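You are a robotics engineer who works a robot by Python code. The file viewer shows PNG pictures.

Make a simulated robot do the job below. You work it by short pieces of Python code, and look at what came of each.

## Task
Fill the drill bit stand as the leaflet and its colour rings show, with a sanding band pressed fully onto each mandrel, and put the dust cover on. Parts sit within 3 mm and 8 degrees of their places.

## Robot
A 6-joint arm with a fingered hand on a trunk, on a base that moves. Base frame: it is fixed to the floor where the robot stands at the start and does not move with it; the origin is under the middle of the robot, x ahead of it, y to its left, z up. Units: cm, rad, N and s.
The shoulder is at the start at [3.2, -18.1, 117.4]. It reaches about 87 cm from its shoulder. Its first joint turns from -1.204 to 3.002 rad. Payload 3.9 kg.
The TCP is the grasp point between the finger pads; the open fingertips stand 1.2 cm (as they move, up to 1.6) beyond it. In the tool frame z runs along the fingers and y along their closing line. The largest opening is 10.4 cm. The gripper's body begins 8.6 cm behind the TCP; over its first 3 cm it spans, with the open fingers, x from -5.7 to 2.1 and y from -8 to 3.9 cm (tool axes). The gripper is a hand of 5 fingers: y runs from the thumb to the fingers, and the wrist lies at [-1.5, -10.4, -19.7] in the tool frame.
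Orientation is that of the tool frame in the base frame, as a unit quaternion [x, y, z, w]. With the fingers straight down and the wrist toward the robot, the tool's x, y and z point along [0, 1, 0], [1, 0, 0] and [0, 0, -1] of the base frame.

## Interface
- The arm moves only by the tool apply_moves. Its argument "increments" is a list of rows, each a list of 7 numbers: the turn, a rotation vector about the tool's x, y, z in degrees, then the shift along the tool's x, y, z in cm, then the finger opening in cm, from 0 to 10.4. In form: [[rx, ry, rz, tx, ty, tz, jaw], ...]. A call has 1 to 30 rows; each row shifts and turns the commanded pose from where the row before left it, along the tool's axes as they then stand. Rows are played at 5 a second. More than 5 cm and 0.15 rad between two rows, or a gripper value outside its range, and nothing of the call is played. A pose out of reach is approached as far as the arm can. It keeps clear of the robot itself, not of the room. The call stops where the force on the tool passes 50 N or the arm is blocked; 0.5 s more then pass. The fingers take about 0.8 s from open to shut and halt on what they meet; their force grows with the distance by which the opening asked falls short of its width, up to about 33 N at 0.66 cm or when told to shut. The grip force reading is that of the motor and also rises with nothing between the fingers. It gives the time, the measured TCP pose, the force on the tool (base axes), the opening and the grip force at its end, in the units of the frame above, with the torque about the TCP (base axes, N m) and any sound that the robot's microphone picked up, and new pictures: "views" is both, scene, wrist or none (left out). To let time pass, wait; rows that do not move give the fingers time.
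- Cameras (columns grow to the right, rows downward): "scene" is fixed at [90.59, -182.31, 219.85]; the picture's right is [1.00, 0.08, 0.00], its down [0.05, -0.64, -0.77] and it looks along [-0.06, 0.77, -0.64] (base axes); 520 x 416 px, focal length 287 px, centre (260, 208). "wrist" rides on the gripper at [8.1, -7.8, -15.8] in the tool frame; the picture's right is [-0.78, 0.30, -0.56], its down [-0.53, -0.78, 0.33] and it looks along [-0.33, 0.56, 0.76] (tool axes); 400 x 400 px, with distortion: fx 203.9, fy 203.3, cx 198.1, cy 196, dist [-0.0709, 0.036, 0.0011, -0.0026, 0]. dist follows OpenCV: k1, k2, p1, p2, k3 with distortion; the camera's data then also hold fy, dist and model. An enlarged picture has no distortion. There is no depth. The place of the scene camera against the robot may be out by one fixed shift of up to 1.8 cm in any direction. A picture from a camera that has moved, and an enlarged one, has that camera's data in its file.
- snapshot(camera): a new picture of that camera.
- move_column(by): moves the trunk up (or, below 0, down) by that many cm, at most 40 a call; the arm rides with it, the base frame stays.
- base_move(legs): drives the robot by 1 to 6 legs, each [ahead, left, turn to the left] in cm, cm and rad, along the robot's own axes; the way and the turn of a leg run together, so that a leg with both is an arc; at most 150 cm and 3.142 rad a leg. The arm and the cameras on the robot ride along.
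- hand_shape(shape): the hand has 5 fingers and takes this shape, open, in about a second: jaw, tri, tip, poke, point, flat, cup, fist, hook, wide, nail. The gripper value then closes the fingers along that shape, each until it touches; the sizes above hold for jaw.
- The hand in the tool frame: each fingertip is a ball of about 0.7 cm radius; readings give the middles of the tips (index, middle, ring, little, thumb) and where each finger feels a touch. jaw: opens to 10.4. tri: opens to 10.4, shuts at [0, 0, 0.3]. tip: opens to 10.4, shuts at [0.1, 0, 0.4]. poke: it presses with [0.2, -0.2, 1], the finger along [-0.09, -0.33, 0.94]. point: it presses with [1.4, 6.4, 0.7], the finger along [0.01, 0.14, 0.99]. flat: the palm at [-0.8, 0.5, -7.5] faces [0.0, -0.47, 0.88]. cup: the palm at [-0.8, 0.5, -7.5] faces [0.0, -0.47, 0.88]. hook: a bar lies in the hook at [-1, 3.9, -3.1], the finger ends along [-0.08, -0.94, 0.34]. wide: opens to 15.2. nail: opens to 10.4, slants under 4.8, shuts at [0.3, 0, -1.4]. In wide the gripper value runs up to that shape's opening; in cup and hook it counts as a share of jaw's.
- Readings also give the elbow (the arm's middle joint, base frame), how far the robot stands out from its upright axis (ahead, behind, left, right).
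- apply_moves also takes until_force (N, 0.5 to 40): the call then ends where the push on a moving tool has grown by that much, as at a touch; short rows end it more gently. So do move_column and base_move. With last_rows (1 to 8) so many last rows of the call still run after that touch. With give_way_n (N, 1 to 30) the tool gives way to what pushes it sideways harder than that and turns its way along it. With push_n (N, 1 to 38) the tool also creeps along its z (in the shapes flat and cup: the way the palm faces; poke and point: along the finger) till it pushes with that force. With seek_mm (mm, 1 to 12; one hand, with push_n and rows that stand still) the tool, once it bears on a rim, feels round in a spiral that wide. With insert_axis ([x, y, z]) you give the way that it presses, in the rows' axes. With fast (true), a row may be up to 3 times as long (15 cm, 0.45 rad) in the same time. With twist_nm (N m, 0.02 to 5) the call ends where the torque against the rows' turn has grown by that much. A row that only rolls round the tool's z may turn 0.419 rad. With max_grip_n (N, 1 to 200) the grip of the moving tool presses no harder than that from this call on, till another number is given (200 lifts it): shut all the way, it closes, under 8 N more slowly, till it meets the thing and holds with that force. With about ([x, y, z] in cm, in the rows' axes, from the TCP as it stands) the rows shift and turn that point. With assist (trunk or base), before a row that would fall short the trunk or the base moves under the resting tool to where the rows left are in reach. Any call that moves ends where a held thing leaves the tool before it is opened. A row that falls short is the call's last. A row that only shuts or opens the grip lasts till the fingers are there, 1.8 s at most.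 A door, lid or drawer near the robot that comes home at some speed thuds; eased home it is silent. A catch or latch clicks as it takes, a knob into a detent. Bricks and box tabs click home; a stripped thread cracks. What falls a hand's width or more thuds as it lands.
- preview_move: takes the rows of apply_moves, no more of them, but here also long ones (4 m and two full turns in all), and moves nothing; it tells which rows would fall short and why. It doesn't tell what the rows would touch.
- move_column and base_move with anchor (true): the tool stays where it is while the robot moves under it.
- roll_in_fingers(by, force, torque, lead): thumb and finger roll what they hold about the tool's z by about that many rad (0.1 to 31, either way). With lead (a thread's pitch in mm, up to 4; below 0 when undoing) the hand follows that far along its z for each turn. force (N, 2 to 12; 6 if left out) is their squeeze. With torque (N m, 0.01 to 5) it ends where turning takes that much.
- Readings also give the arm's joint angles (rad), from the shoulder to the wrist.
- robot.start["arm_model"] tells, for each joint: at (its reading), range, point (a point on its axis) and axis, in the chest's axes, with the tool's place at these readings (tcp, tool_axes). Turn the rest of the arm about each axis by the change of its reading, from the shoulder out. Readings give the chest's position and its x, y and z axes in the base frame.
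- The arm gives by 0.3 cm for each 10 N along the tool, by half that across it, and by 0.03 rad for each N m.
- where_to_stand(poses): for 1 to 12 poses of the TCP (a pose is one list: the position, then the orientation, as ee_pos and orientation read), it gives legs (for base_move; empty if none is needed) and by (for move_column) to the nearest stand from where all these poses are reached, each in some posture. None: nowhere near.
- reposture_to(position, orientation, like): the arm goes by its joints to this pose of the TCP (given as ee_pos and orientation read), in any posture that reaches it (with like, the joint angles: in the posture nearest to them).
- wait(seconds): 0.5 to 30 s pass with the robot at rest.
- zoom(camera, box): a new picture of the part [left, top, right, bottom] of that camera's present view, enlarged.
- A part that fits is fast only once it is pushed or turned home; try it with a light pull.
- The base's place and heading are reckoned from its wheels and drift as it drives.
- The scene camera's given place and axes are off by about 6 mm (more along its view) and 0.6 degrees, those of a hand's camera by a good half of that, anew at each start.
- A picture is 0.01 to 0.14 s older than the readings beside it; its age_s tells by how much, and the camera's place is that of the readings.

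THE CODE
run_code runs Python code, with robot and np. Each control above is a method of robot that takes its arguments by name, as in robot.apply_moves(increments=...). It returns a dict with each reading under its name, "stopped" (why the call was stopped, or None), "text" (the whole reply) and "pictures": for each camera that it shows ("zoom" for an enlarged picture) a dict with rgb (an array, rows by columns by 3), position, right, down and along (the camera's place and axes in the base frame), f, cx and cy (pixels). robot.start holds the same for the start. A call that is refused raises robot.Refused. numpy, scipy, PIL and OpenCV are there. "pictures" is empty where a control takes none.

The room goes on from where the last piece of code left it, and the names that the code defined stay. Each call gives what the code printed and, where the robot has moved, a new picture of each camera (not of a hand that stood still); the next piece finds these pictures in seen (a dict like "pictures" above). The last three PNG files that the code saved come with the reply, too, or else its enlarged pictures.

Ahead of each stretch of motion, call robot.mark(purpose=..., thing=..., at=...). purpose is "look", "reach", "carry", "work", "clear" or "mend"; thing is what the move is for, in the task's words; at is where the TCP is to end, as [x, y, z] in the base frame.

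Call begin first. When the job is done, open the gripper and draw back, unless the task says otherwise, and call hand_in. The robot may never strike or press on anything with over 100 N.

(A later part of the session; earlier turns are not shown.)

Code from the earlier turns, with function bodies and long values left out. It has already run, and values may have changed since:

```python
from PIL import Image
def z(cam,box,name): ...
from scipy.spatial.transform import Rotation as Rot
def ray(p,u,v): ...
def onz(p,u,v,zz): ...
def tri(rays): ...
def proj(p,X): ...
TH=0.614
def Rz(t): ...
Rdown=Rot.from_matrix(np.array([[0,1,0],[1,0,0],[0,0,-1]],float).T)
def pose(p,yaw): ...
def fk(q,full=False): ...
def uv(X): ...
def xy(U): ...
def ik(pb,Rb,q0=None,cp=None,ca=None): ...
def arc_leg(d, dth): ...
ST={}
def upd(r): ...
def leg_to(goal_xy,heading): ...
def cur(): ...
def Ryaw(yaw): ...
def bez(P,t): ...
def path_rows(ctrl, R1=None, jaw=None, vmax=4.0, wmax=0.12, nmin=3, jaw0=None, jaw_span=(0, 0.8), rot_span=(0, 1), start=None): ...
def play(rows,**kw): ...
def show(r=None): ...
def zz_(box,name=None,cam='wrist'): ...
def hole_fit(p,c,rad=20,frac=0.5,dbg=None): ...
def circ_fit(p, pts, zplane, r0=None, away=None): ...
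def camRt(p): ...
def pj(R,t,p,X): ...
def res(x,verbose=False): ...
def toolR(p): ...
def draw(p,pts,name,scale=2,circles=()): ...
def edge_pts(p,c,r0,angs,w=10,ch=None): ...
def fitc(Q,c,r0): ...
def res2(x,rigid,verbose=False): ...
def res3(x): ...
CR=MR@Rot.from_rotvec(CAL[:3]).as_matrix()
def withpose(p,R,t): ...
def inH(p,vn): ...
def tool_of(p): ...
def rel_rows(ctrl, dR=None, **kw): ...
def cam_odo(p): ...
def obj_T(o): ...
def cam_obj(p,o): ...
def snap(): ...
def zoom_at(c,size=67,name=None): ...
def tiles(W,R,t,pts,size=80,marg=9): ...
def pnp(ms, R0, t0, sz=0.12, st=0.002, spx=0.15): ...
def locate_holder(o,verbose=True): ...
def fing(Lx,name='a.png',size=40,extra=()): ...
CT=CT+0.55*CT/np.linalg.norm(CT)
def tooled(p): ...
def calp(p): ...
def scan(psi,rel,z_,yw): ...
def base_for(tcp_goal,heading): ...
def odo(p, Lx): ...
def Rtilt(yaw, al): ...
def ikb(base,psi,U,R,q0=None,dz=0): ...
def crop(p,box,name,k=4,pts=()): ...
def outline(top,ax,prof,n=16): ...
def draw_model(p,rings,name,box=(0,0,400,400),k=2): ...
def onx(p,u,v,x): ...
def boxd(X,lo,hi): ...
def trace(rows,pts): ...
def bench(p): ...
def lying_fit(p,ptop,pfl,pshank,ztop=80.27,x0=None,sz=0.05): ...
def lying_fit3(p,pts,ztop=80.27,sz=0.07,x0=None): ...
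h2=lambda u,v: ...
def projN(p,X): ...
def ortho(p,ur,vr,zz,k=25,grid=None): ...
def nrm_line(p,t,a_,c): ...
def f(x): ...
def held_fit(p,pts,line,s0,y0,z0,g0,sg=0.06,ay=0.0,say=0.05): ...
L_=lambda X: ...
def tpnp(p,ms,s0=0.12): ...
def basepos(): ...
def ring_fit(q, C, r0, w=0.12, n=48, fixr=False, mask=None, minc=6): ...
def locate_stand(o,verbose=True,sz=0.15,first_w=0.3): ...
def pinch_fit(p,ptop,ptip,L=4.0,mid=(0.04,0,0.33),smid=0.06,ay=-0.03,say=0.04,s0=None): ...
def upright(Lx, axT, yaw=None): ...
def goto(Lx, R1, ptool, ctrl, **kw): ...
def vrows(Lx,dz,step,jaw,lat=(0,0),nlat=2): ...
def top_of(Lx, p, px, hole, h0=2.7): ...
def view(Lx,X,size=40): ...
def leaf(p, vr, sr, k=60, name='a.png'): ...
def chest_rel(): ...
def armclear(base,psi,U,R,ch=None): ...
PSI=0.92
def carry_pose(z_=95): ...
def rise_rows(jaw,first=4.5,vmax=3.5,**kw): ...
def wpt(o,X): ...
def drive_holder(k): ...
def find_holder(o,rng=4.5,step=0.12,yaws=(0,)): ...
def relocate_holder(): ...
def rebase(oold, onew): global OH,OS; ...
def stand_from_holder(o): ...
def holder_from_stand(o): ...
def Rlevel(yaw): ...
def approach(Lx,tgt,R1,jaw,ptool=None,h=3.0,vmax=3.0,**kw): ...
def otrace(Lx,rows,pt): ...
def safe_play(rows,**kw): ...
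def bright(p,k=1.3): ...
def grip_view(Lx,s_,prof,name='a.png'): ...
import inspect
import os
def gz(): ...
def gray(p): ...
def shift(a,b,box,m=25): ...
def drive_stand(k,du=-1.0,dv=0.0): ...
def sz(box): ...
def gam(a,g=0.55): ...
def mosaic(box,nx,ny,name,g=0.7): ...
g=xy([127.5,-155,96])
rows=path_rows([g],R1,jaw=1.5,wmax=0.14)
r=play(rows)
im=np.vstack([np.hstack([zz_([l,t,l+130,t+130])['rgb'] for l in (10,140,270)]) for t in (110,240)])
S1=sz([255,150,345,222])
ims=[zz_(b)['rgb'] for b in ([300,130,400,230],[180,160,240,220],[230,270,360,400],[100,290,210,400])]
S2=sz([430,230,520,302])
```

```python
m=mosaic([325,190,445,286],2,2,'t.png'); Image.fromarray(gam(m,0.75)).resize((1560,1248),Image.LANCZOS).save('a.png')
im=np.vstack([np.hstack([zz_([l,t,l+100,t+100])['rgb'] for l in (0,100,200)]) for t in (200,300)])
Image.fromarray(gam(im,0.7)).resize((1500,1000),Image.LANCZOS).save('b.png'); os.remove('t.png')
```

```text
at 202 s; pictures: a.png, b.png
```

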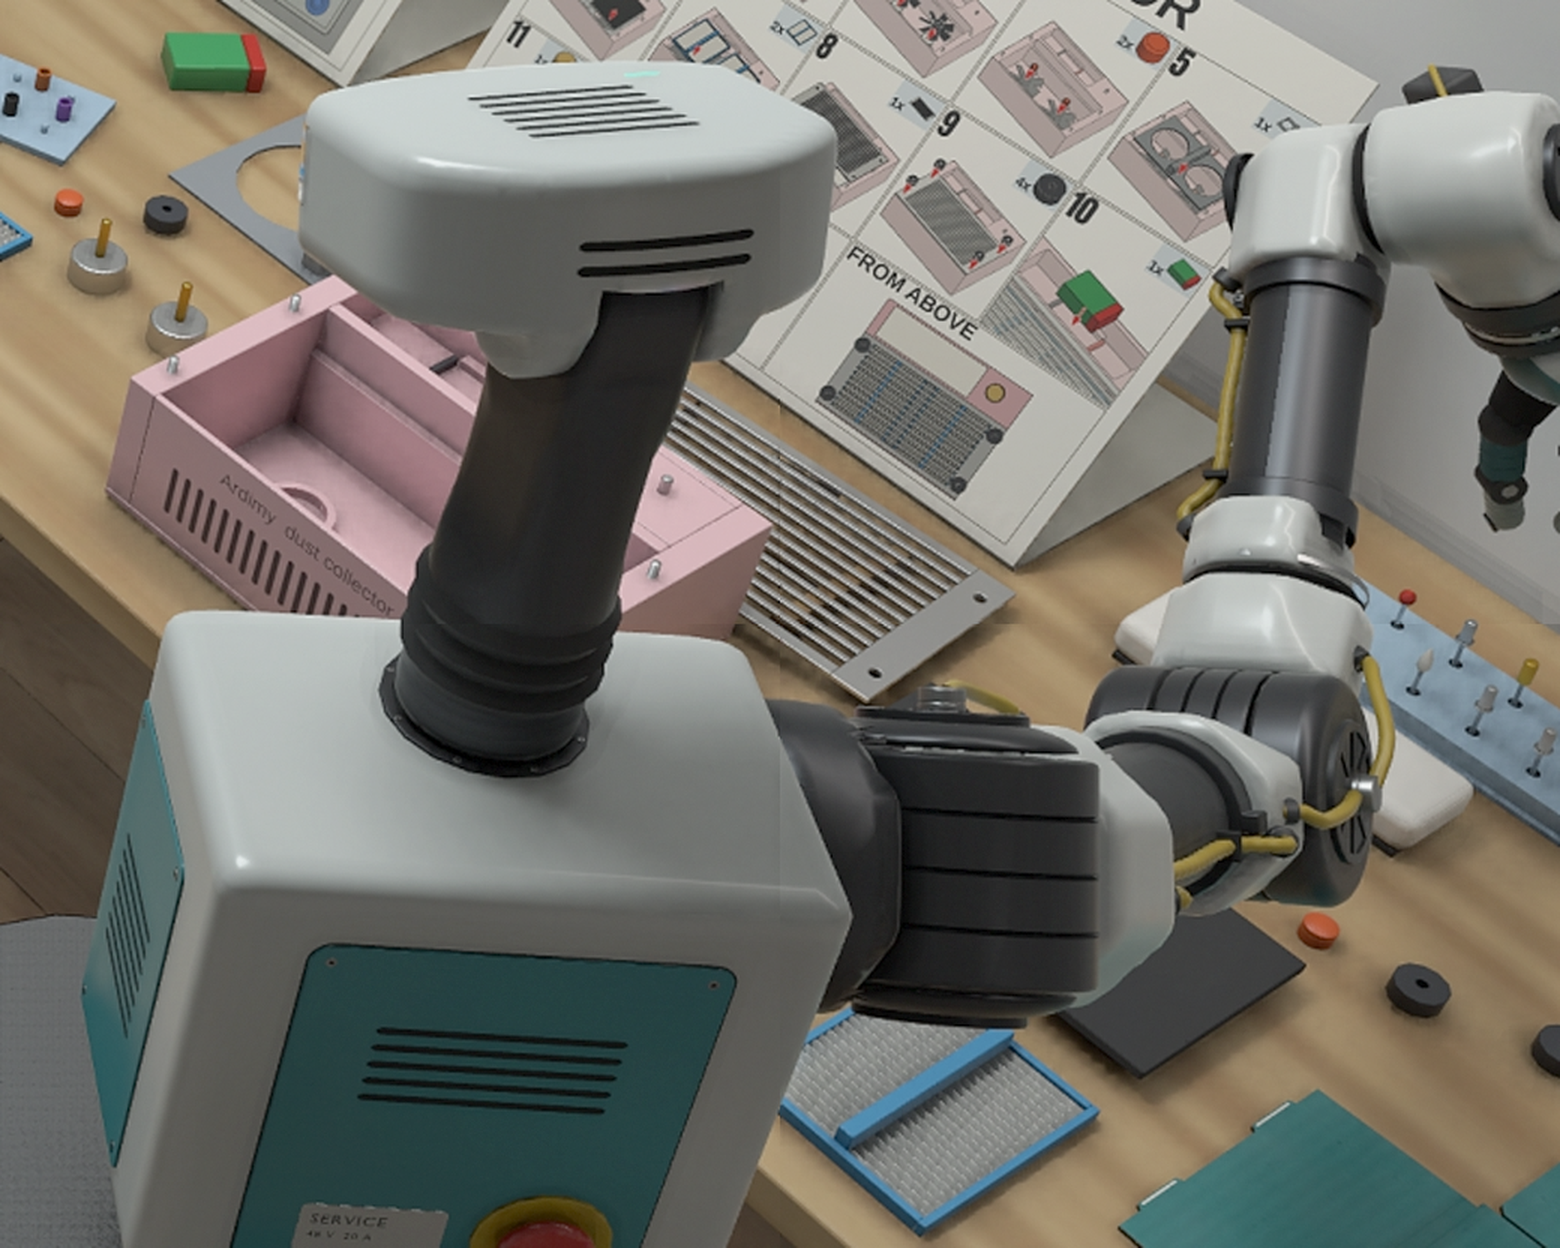

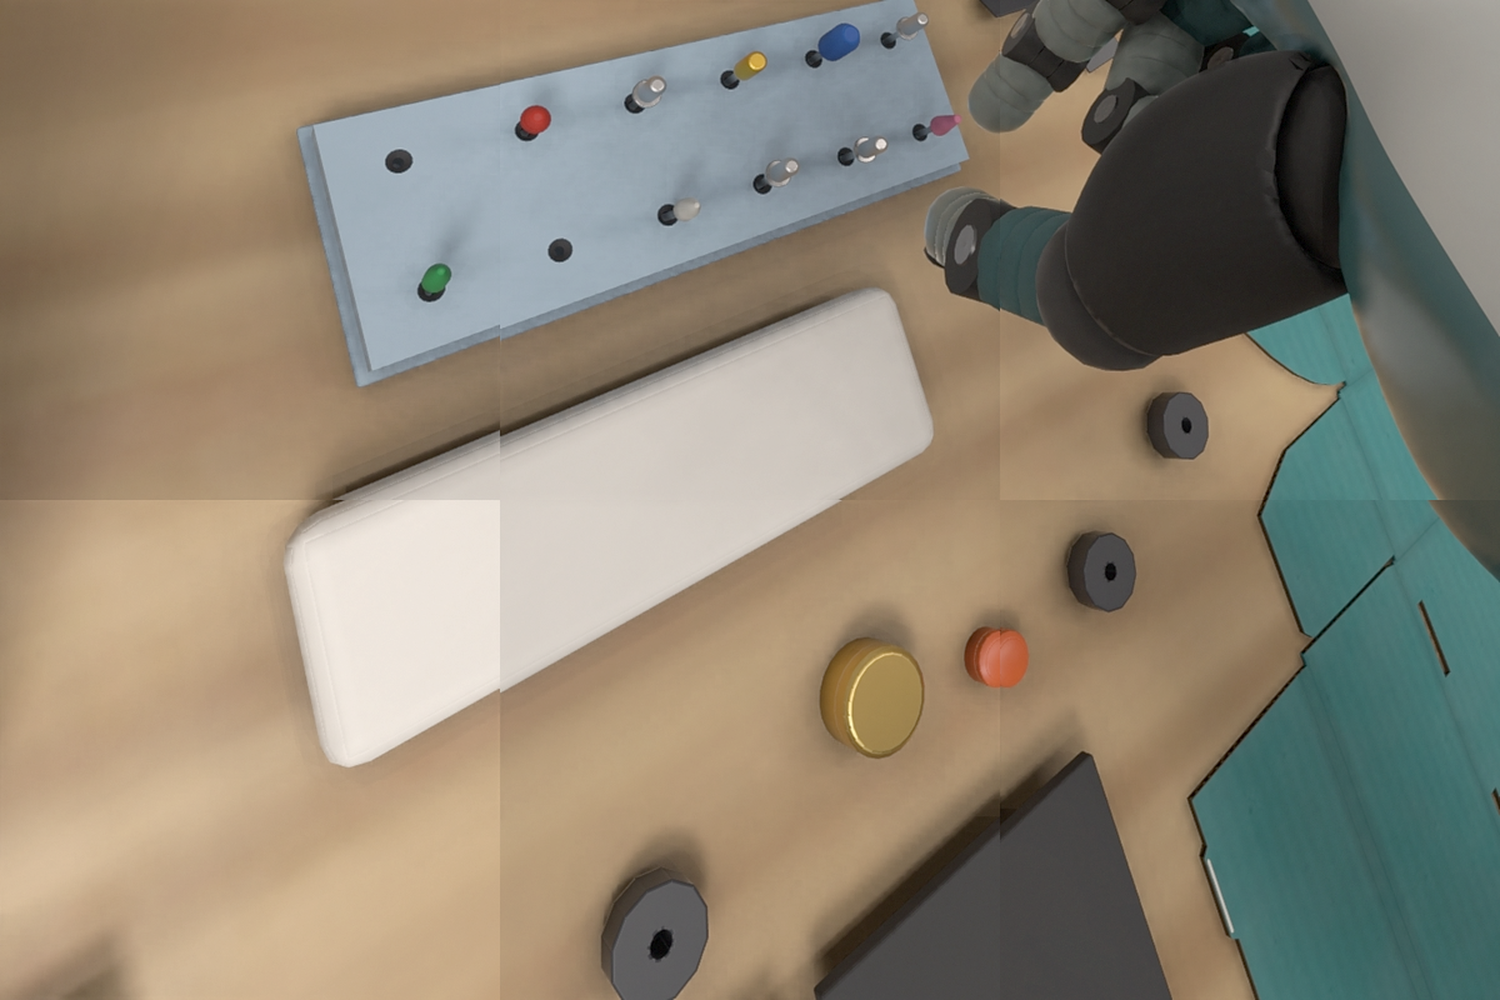

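```python
def look_pose(cam_uv,az,dip,roll=0.0):
    al=np.array([np.cos(dip)*np.cos(az),np.cos(dip)*np.sin(az),-np.sin(dip)]); rt=np.array([np.sin(az),-np.cos(az),0]); dn=np.cross(al,rt)
    Rc=Rz(TH).as_matrix()@np.c_[rt,dn,al]@Rz(roll).as_matrix(); Rt=Rc@CR.T
    return xy(cam_uv)-Rt@CT,Rot.from_matrix(Rt)
for az,dip,roll in [(-0.4,0.73,0),(-0.3,0.6,-0.4),(-0.2,0.55,-0.7),(-0.2,0.55,0.4),(-0.1,0.5,-0.9)]:
    P,R=look_pose([52,-150,85],az,dip,roll); M=Rz(-TH).as_matrix()@R.as_matrix()
    print(az,dip,roll,uv(P),'z',np.round(M[:,2],2),'y',np.round(M[:,1],2),'wrist',uv(P+R.apply([-1.5,-10.4,-19.7])))
    print('   ',robot.where_to_stand(poses=[[*map(float,P),*map(float,R.as_quat())]])['text'].replace('\n',' '))
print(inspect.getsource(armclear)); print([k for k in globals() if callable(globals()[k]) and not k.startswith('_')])
```

```text
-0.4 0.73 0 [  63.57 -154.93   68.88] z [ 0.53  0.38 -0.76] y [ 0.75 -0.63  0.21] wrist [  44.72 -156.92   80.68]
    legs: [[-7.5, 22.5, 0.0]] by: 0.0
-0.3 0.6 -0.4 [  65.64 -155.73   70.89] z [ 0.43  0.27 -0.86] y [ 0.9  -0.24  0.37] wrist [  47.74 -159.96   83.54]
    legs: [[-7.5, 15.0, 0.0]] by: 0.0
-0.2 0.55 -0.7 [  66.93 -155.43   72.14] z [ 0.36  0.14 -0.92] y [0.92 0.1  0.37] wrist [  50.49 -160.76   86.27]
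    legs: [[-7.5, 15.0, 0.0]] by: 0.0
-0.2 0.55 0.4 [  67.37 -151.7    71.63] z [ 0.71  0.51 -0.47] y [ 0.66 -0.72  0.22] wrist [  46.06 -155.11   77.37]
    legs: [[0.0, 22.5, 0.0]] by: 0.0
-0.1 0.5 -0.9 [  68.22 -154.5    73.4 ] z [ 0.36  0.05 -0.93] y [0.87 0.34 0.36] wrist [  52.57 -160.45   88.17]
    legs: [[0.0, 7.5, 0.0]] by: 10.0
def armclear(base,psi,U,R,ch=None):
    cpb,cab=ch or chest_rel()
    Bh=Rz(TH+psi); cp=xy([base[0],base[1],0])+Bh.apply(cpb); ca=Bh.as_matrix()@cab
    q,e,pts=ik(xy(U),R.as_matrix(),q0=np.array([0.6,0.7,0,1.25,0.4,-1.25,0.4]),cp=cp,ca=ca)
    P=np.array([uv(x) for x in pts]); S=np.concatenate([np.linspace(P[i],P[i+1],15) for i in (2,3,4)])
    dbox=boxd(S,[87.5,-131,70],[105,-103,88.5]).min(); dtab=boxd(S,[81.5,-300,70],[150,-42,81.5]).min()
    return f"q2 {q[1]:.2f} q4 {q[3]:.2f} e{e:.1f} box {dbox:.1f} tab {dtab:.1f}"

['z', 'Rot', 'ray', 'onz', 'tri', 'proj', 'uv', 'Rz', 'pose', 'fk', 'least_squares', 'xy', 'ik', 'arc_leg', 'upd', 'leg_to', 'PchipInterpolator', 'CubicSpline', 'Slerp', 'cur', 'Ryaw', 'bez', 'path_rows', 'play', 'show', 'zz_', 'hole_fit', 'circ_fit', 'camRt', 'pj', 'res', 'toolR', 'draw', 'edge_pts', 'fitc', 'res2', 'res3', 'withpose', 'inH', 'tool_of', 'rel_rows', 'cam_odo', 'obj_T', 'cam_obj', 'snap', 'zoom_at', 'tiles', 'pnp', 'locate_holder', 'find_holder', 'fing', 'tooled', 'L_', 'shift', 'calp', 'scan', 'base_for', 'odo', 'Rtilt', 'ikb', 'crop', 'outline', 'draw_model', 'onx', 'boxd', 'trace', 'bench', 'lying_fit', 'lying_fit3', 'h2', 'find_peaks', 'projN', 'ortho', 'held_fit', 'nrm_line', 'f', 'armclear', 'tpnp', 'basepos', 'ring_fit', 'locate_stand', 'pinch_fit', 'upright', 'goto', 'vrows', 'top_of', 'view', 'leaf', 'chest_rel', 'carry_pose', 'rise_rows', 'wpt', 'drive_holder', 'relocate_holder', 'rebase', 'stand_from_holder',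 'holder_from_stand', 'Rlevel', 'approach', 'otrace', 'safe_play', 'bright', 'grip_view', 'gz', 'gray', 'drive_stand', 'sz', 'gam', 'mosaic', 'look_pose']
at 202 s; pictures: scene, wrist
```

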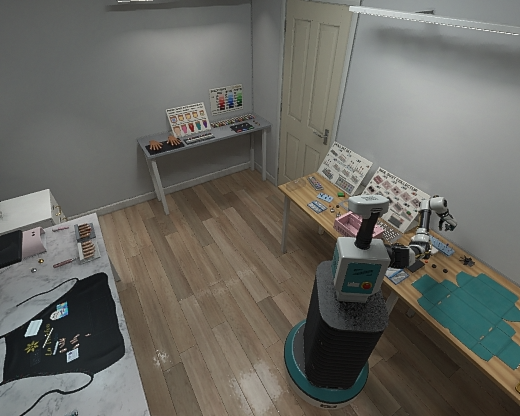

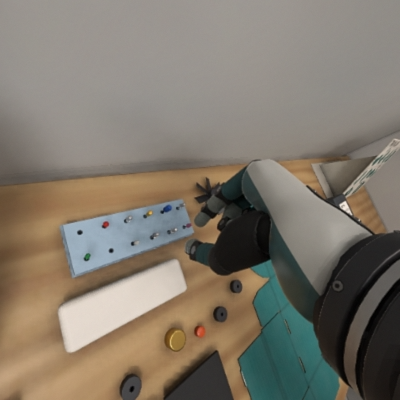

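```python
P,R=look_pose([52,-150,85],-0.3,0.6,-0.4)
print(armclear((-5,-150),PSI,uv(P),R))
robot.mark(purpose="mend",thing="dropped second mandrel",at=[float(v) for v in P])
r=upd(robot.base_move(legs=[leg_to(xy([-5,-150,0]),TH+PSI)])); show(r); print(basepos())
p,_=cur()
rows=path_rows([np.r_[P[:2],p[2]-6],P],R,jaw=1.5,wmax=0.14)
print(len(rows),robot.preview_move(increments=rows)['text'])
```

```text
q2 0.81 q4 1.44 e0.0 box 49.2 tab 33.9
t 204.9 uv [  74.25 -151.55   95.88] rot [-0.01 -0.   -0.79] F [-0.4, -0.4, -0.1] open 1.58 grip 0.1 stopped None tips [0.09, 1.31, 0.34] [0.02, -1.48, 0.41]
(array([  -6.  , -149.54]), 0.926)
10 would fall short: row 5, 6, 7 (row 5: the arm can't take that pose from this posture; short by 3.8 cm and 0.105 rad; another posture of the arm reaches the last pose; with assist the robot looks for a place from which the rows are in reach)
fingertips at the last pose, as now bent (base frame): [[144.5, -88.8, 71.2], [142.4, -92.6, 74.6], [142.7, -94.3, 74.6], [143.0, -95.6, 74.8], [142.0, -89.8, 70.2]]
at 205 s; pictures: scene, wrist
```

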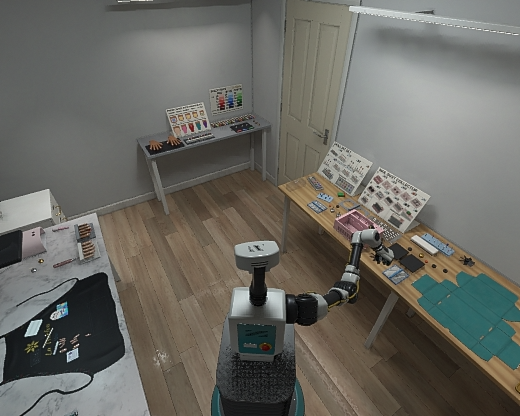

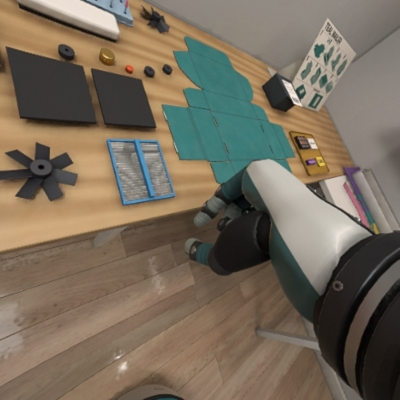

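```python
im=np.vstack([np.hstack([zz_([l,t,l+100,t+100])['rgb'] for l in (0,100,200,290)]) for t in (0,100)])
Image.fromarray(gam(im,0.7)).save('a.png')
m=mosaic([360,215,470,303],2,2,'t.png'); Image.fromarray(gam(m,0.75)).resize((1560,1248),Image.LANCZOS).save('b.png'); os.remove('t.png')
```

```text
at 205 s; pictures: a.png, b.png
```

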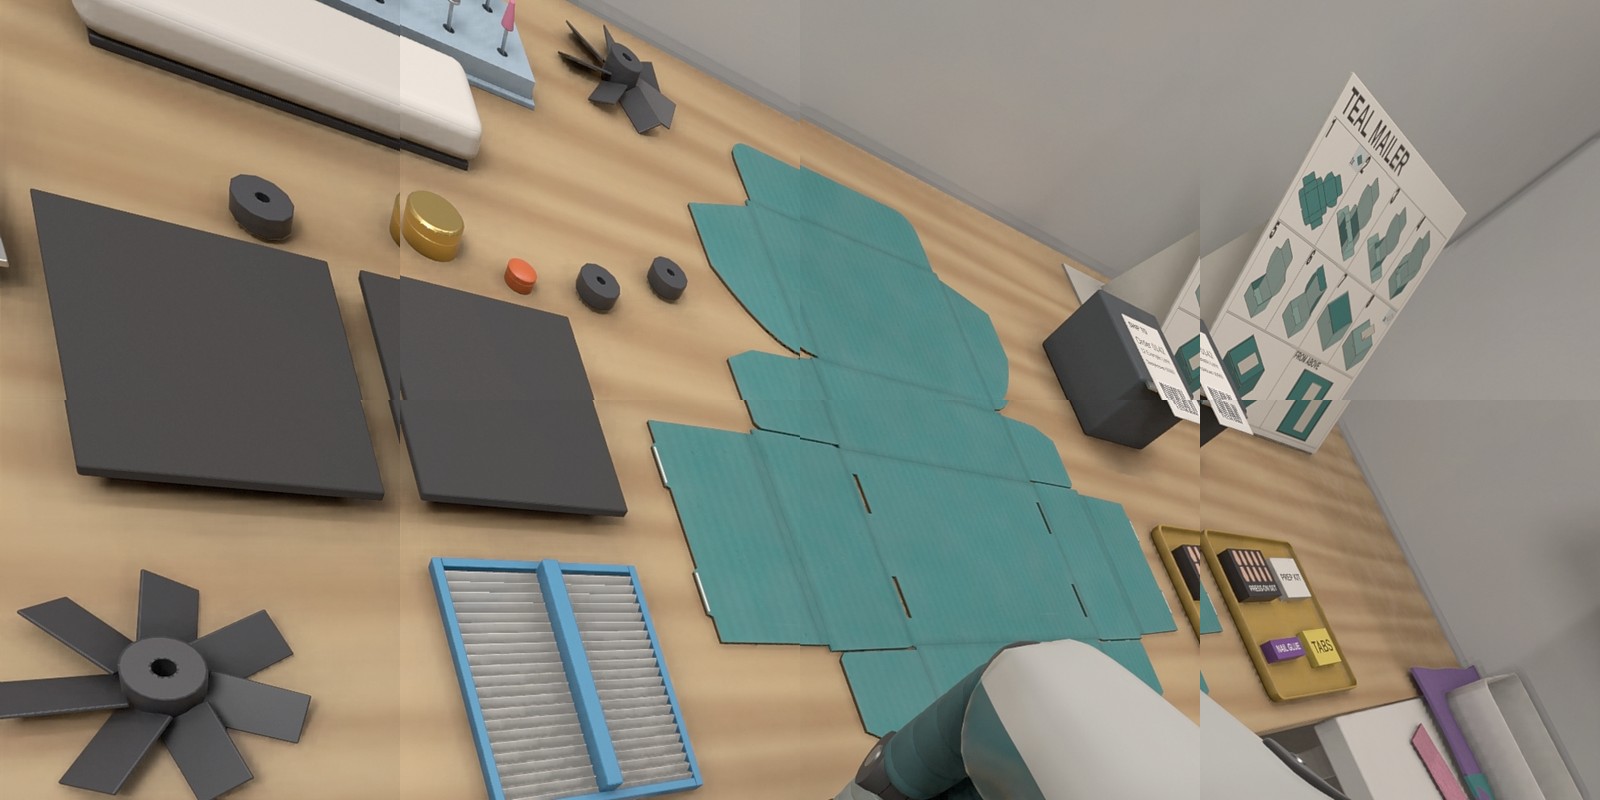

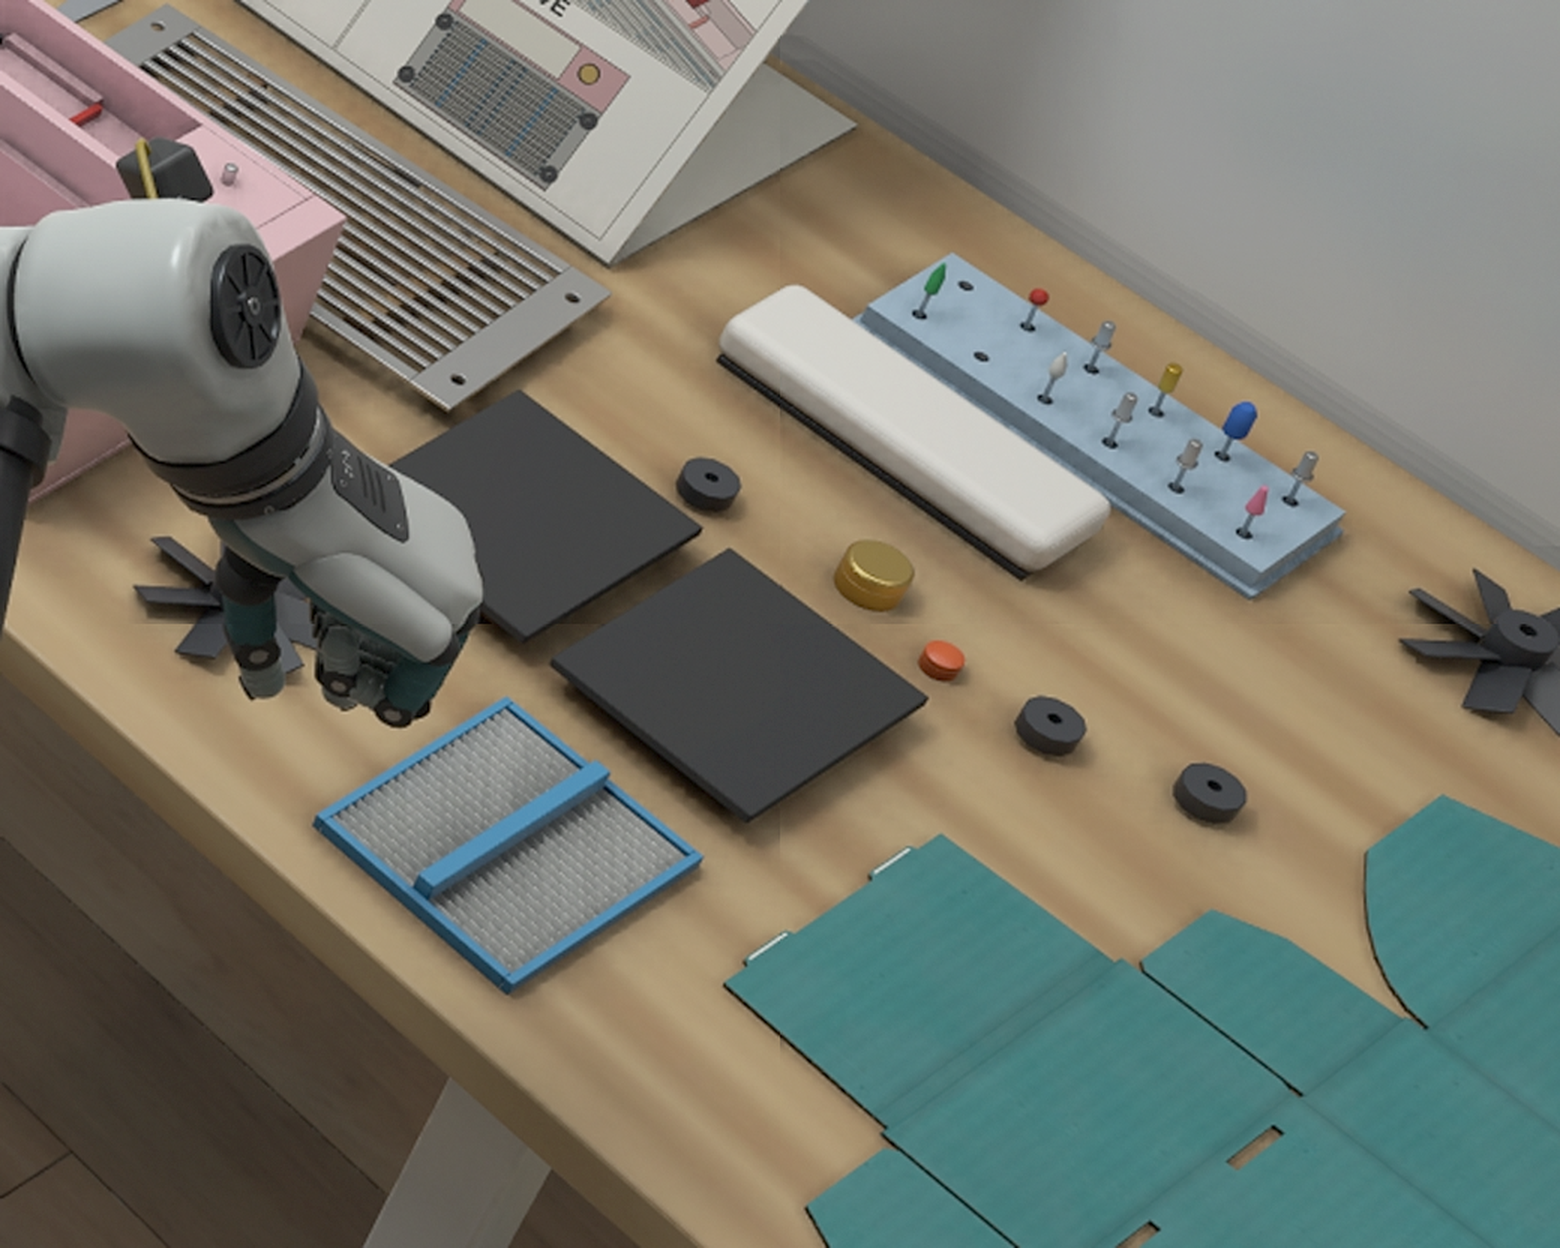

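```python
for az,dip,roll in [(-0.3,0.6,-0.4),(-0.2,0.55,-0.7),(-0.3,0.7,-0.6)]:
  P,R=look_pose([52,-150,85],az,dip,roll)
  for rs in [(0,1),(0,0.5),(0.5,1)]:
    rows=path_rows([np.r_[P[:2],p[2]-6],P],R,jaw=1.5,wmax=0.14,rot_span=rs)
    print(az,dip,roll,rs,len(rows),robot.preview_move(increments=rows)['text'][:90].replace('\n',' '))
print(ST['joint angles'])
```

```text
-0.3 0.6 -0.4 (0, 1) 10 would fall short: row 5, 6, 7 (row 5: the arm can't take that pose from this posture; shor
-0.3 0.6 -0.4 (0, 0.5) 16 would fall short: row 5, 6, 7, 8, 10 (row 5: the arm can't take that pose from this postur
-0.3 0.6 -0.4 (0.5, 1) 16 every row is in reach fingertips at the last pose, as now bent (base frame): [[144.5, -88.
-0.2 0.55 -0.7 (0, 1) 10 would fall short: row 5, 6 (row 5: the arm can't take that pose from this posture; short b
-0.2 0.55 -0.7 (0, 0.5) 20 would fall short: row 6, 7, 8, 9, 10 (row 6: the arm can't take that pose from this postur
-0.2 0.55 -0.7 (0.5, 1) 20 every row is in reach fingertips at the last pose, as now bent (base frame): [[145.1, -87.
-0.3 0.7 -0.6 (0, 1) 11 would fall short: row 5, 6, 7, 8, 9, 11 (row 5: the arm can't take that pose from this pos
-0.3 0.7 -0.6 (0, 0.5) 16 would fall short: row 5, 6, 7, 8 (row 5: the arm can't take that pose from this posture; s
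-0.3 0.7 -0.6 (0.5, 1) 16 every row is in reach fingertips at the last pose, as now bent (base frame): [[143.4, -89.
[0.86, 0.73, 0.0, 1.159, -0.115, -1.831, 1.176]
at 205 s; pictures: scene, wrist
```

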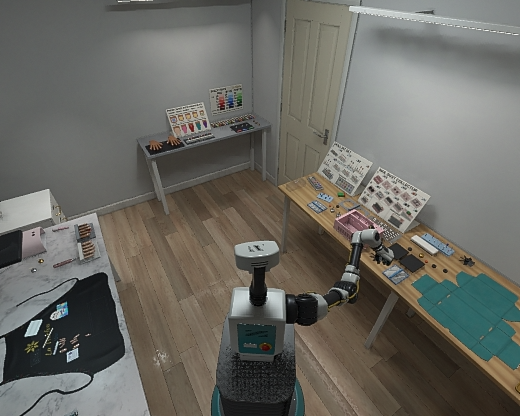

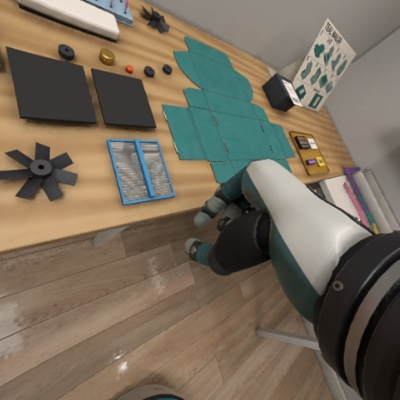

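```python
P,R=look_pose([52,-150,85],-0.3,0.6,-0.4)
rows=path_rows([np.r_[P[:2],p[2]-6],P],R,jaw=1.5,wmax=0.14,rot_span=(0.5,1))
r=play(rows); show(r); W=snap(); print('cam',uv(W['position']))
```

```text
t 209.2 uv [  65.6  -155.66   71.08] rot [ 0.33 -0.42 -0.18] F [0.2, -0.6, -1.3] open 1.58 grip 0.0 stopped None tips [0.09, 1.31, 0.34] [0.02, -1.48, 0.41]
{"joints allow a turn about the tool's z of": [1.92, -0.349]}
cam [  52.58 -150.61   84.64]
at 209 s; pictures: scene, wrist
```

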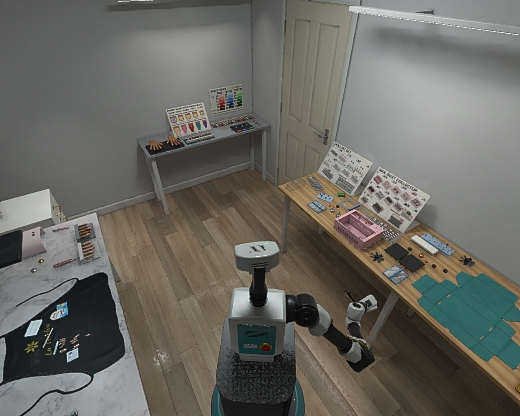

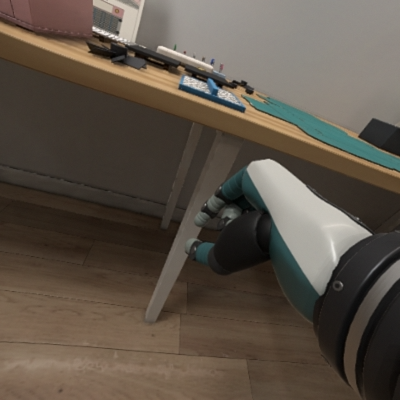

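```python
ims=[bright(zz_(b))['rgb'] for b in ([85,15,150,80],[140,30,205,95],[195,50,260,115])]
Image.fromarray(gam(np.hstack(ims),0.7)).resize((1800,600),Image.LANCZOS).save('a.png')
ims=[zz_(b)['rgb'] for b in ([0,150,70,220],[55,165,125,235],[110,180,180,250],[160,190,230,260],[30,215,110,295],[100,230,180,310])]
Image.fromarray(gam(np.vstack([np.hstack(ims[:3]),np.hstack(ims[3:])]),0.6)).resize((1650,1100),Image.LANCZOS).save('b.png')
for v in (-120,-140,-160,-180,-200,-220): print(v,proj(W,xy([143,v,0])))
```

```text
-120 [ 88.13 200.48]
-140 [124.65 207.96]
-160 [158.92 214.92]
-180 [190.89 221.35]
-200 [220.51 227.23]
-220 [247.8  232.59]
at 209 s; pictures: a.png, b.png
```

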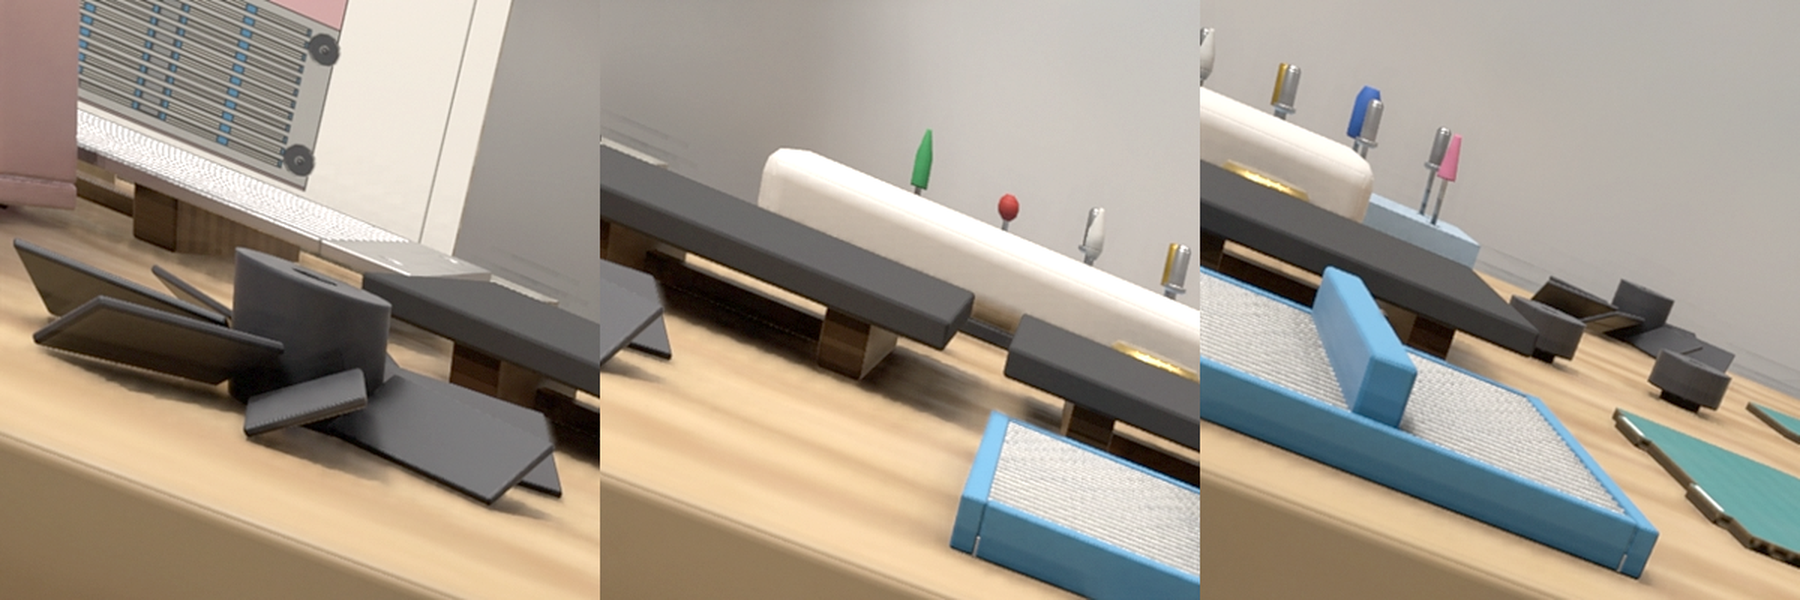

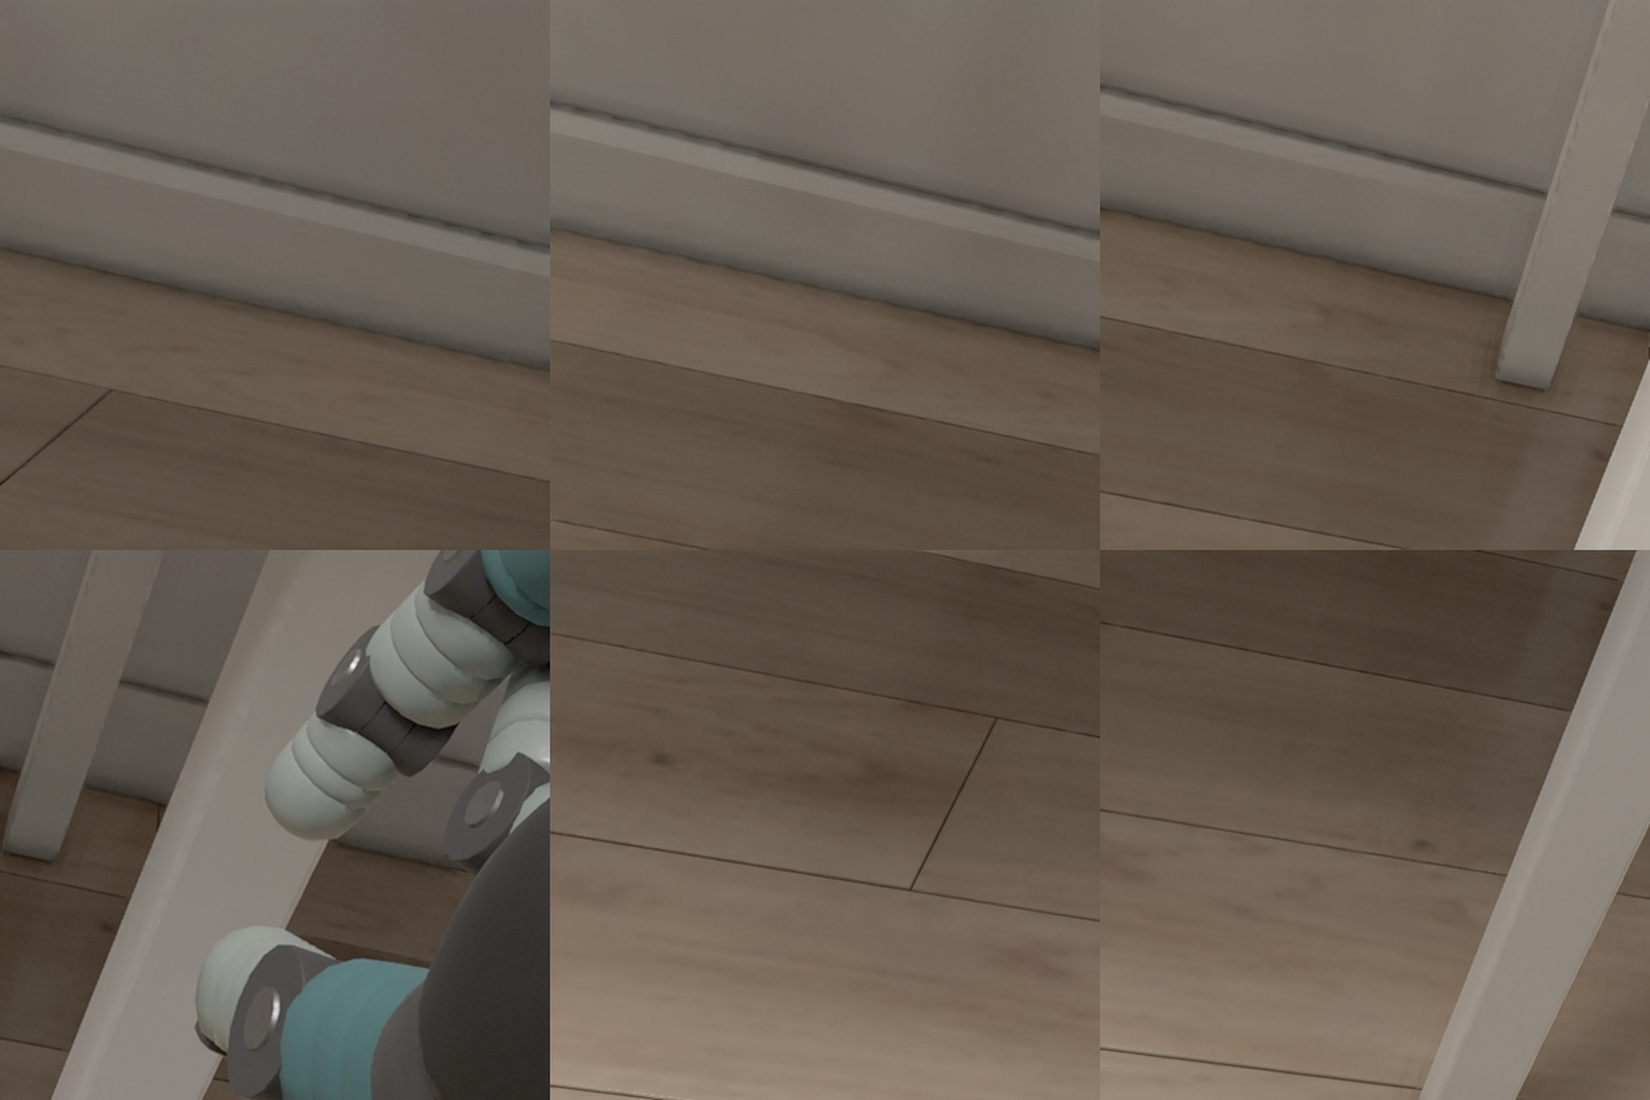

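```python
ims=[zz_(b)['rgb'] for b in ([200,215,230,245],[125,45,160,80],[150,50,185,85],[175,60,210,95],[200,65,235,100],[90,30,125,65])]
ims=[(255*(np.clip(a/np.percentile(a,98),0,1))**0.5).astype(np.uint8) for a in ims]
Image.fromarray(np.vstack([np.hstack(ims[:3]),np.hstack(ims[3:])])).resize((1650,1100),Image.LANCZOS).save('a.png')
m=mosaic([260,215,420,343],2,2,'t.png'); Image.fromarray(gam(m,0.6)).resize((1560,1248),Image.LANCZOS).save('b.png'); os.remove('t.png')
```

```text
at 209 s; pictures: a.png, b.png
```

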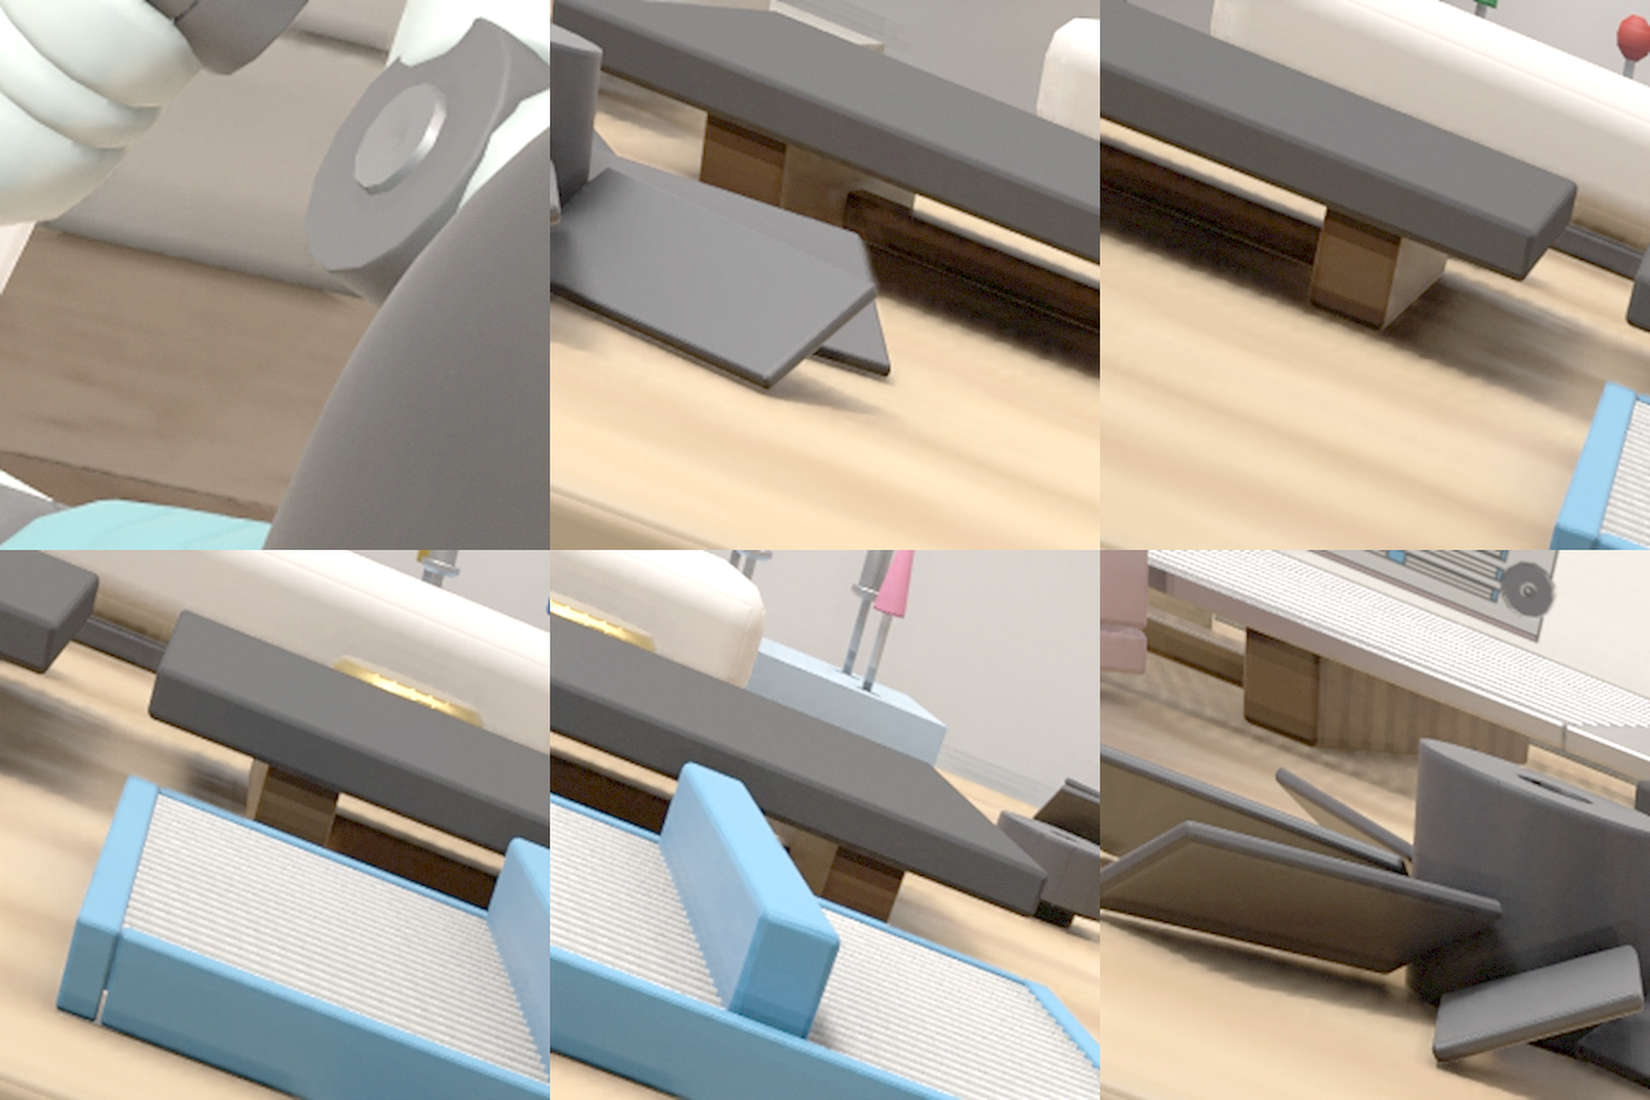

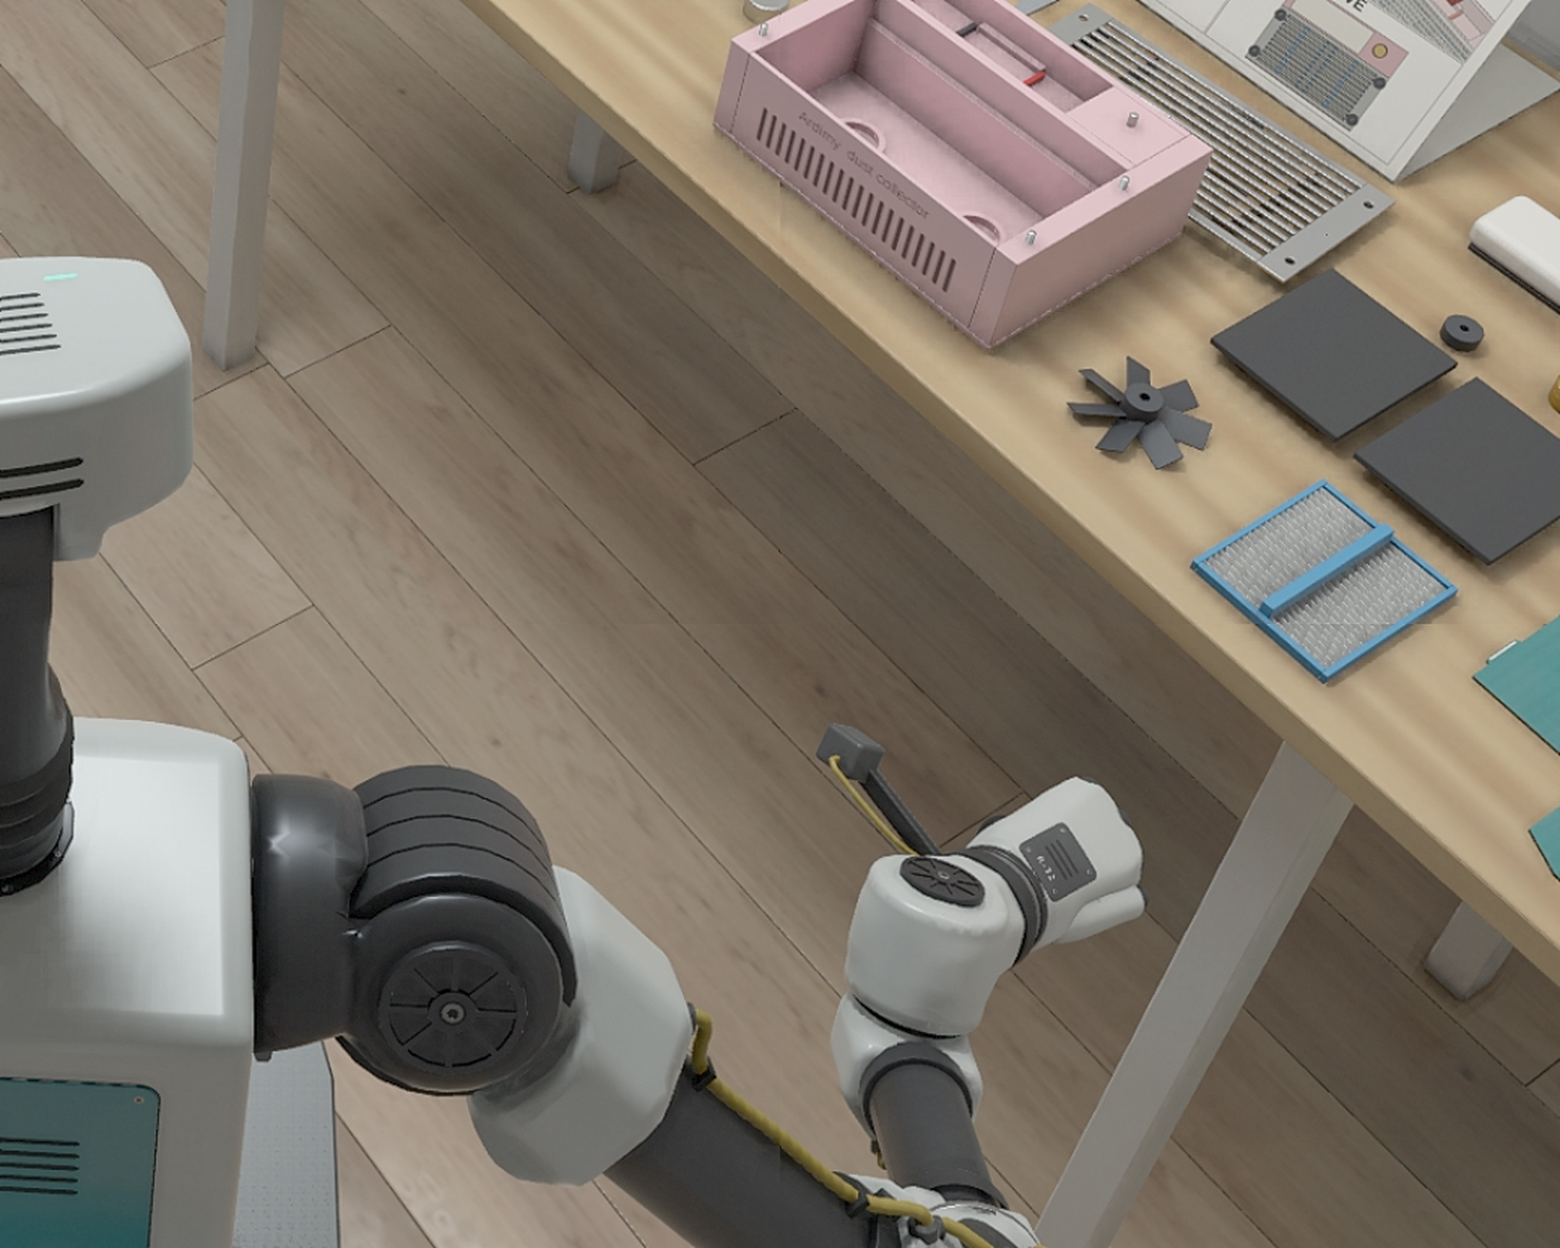

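```python
robot.mark(purpose="mend",thing="dropped second mandrel",at=[float(v) for v in xy([62,-200,71])])
r=upd(robot.base_move(legs=[leg_to(xy([-6,-175,0]),TH+PSI-0.3)])); show(r); W=snap(); print('cam',uv(W['position']))
for v in (-140,-160,-180,-200,-220,-240,-260): print(v,proj(W,xy([143,v,0])))
ims=[zz_(b)['rgb'] for b in ([20,150,90,220],[80,165,150,235],[135,180,205,250],[140,10,220,90],[60,0,140,80],[200,40,280,120])]
Image.fromarray(gam(np.vstack([np.hstack(ims[:3]),np.hstack(ims[3:])]),0.6)).resize((1650,1100),Image.LANCZOS).save('b.png')
```

```text
t 212.1 uv [  61.03 -202.14   71.02] rot [ 0.27 -0.47 -0.47] F [-0.5, -0.3, 0.2] open 1.58 grip 0.1 stopped None tips [0.09, 1.31, 0.34] [0.02, -1.48, 0.41]
cam [  50.12 -193.52   84.64]
-140 [-45.59 201.83]
-160 [ 16.78 202.36]
-180 [ 65.06 202.94]
-200 [105.91 203.48]
-220 [141.39 203.94]
-240 [172.4  204.34]
-260 [199.53 204.67]
at 212 s; pictures: scene, wrist, b.png
```

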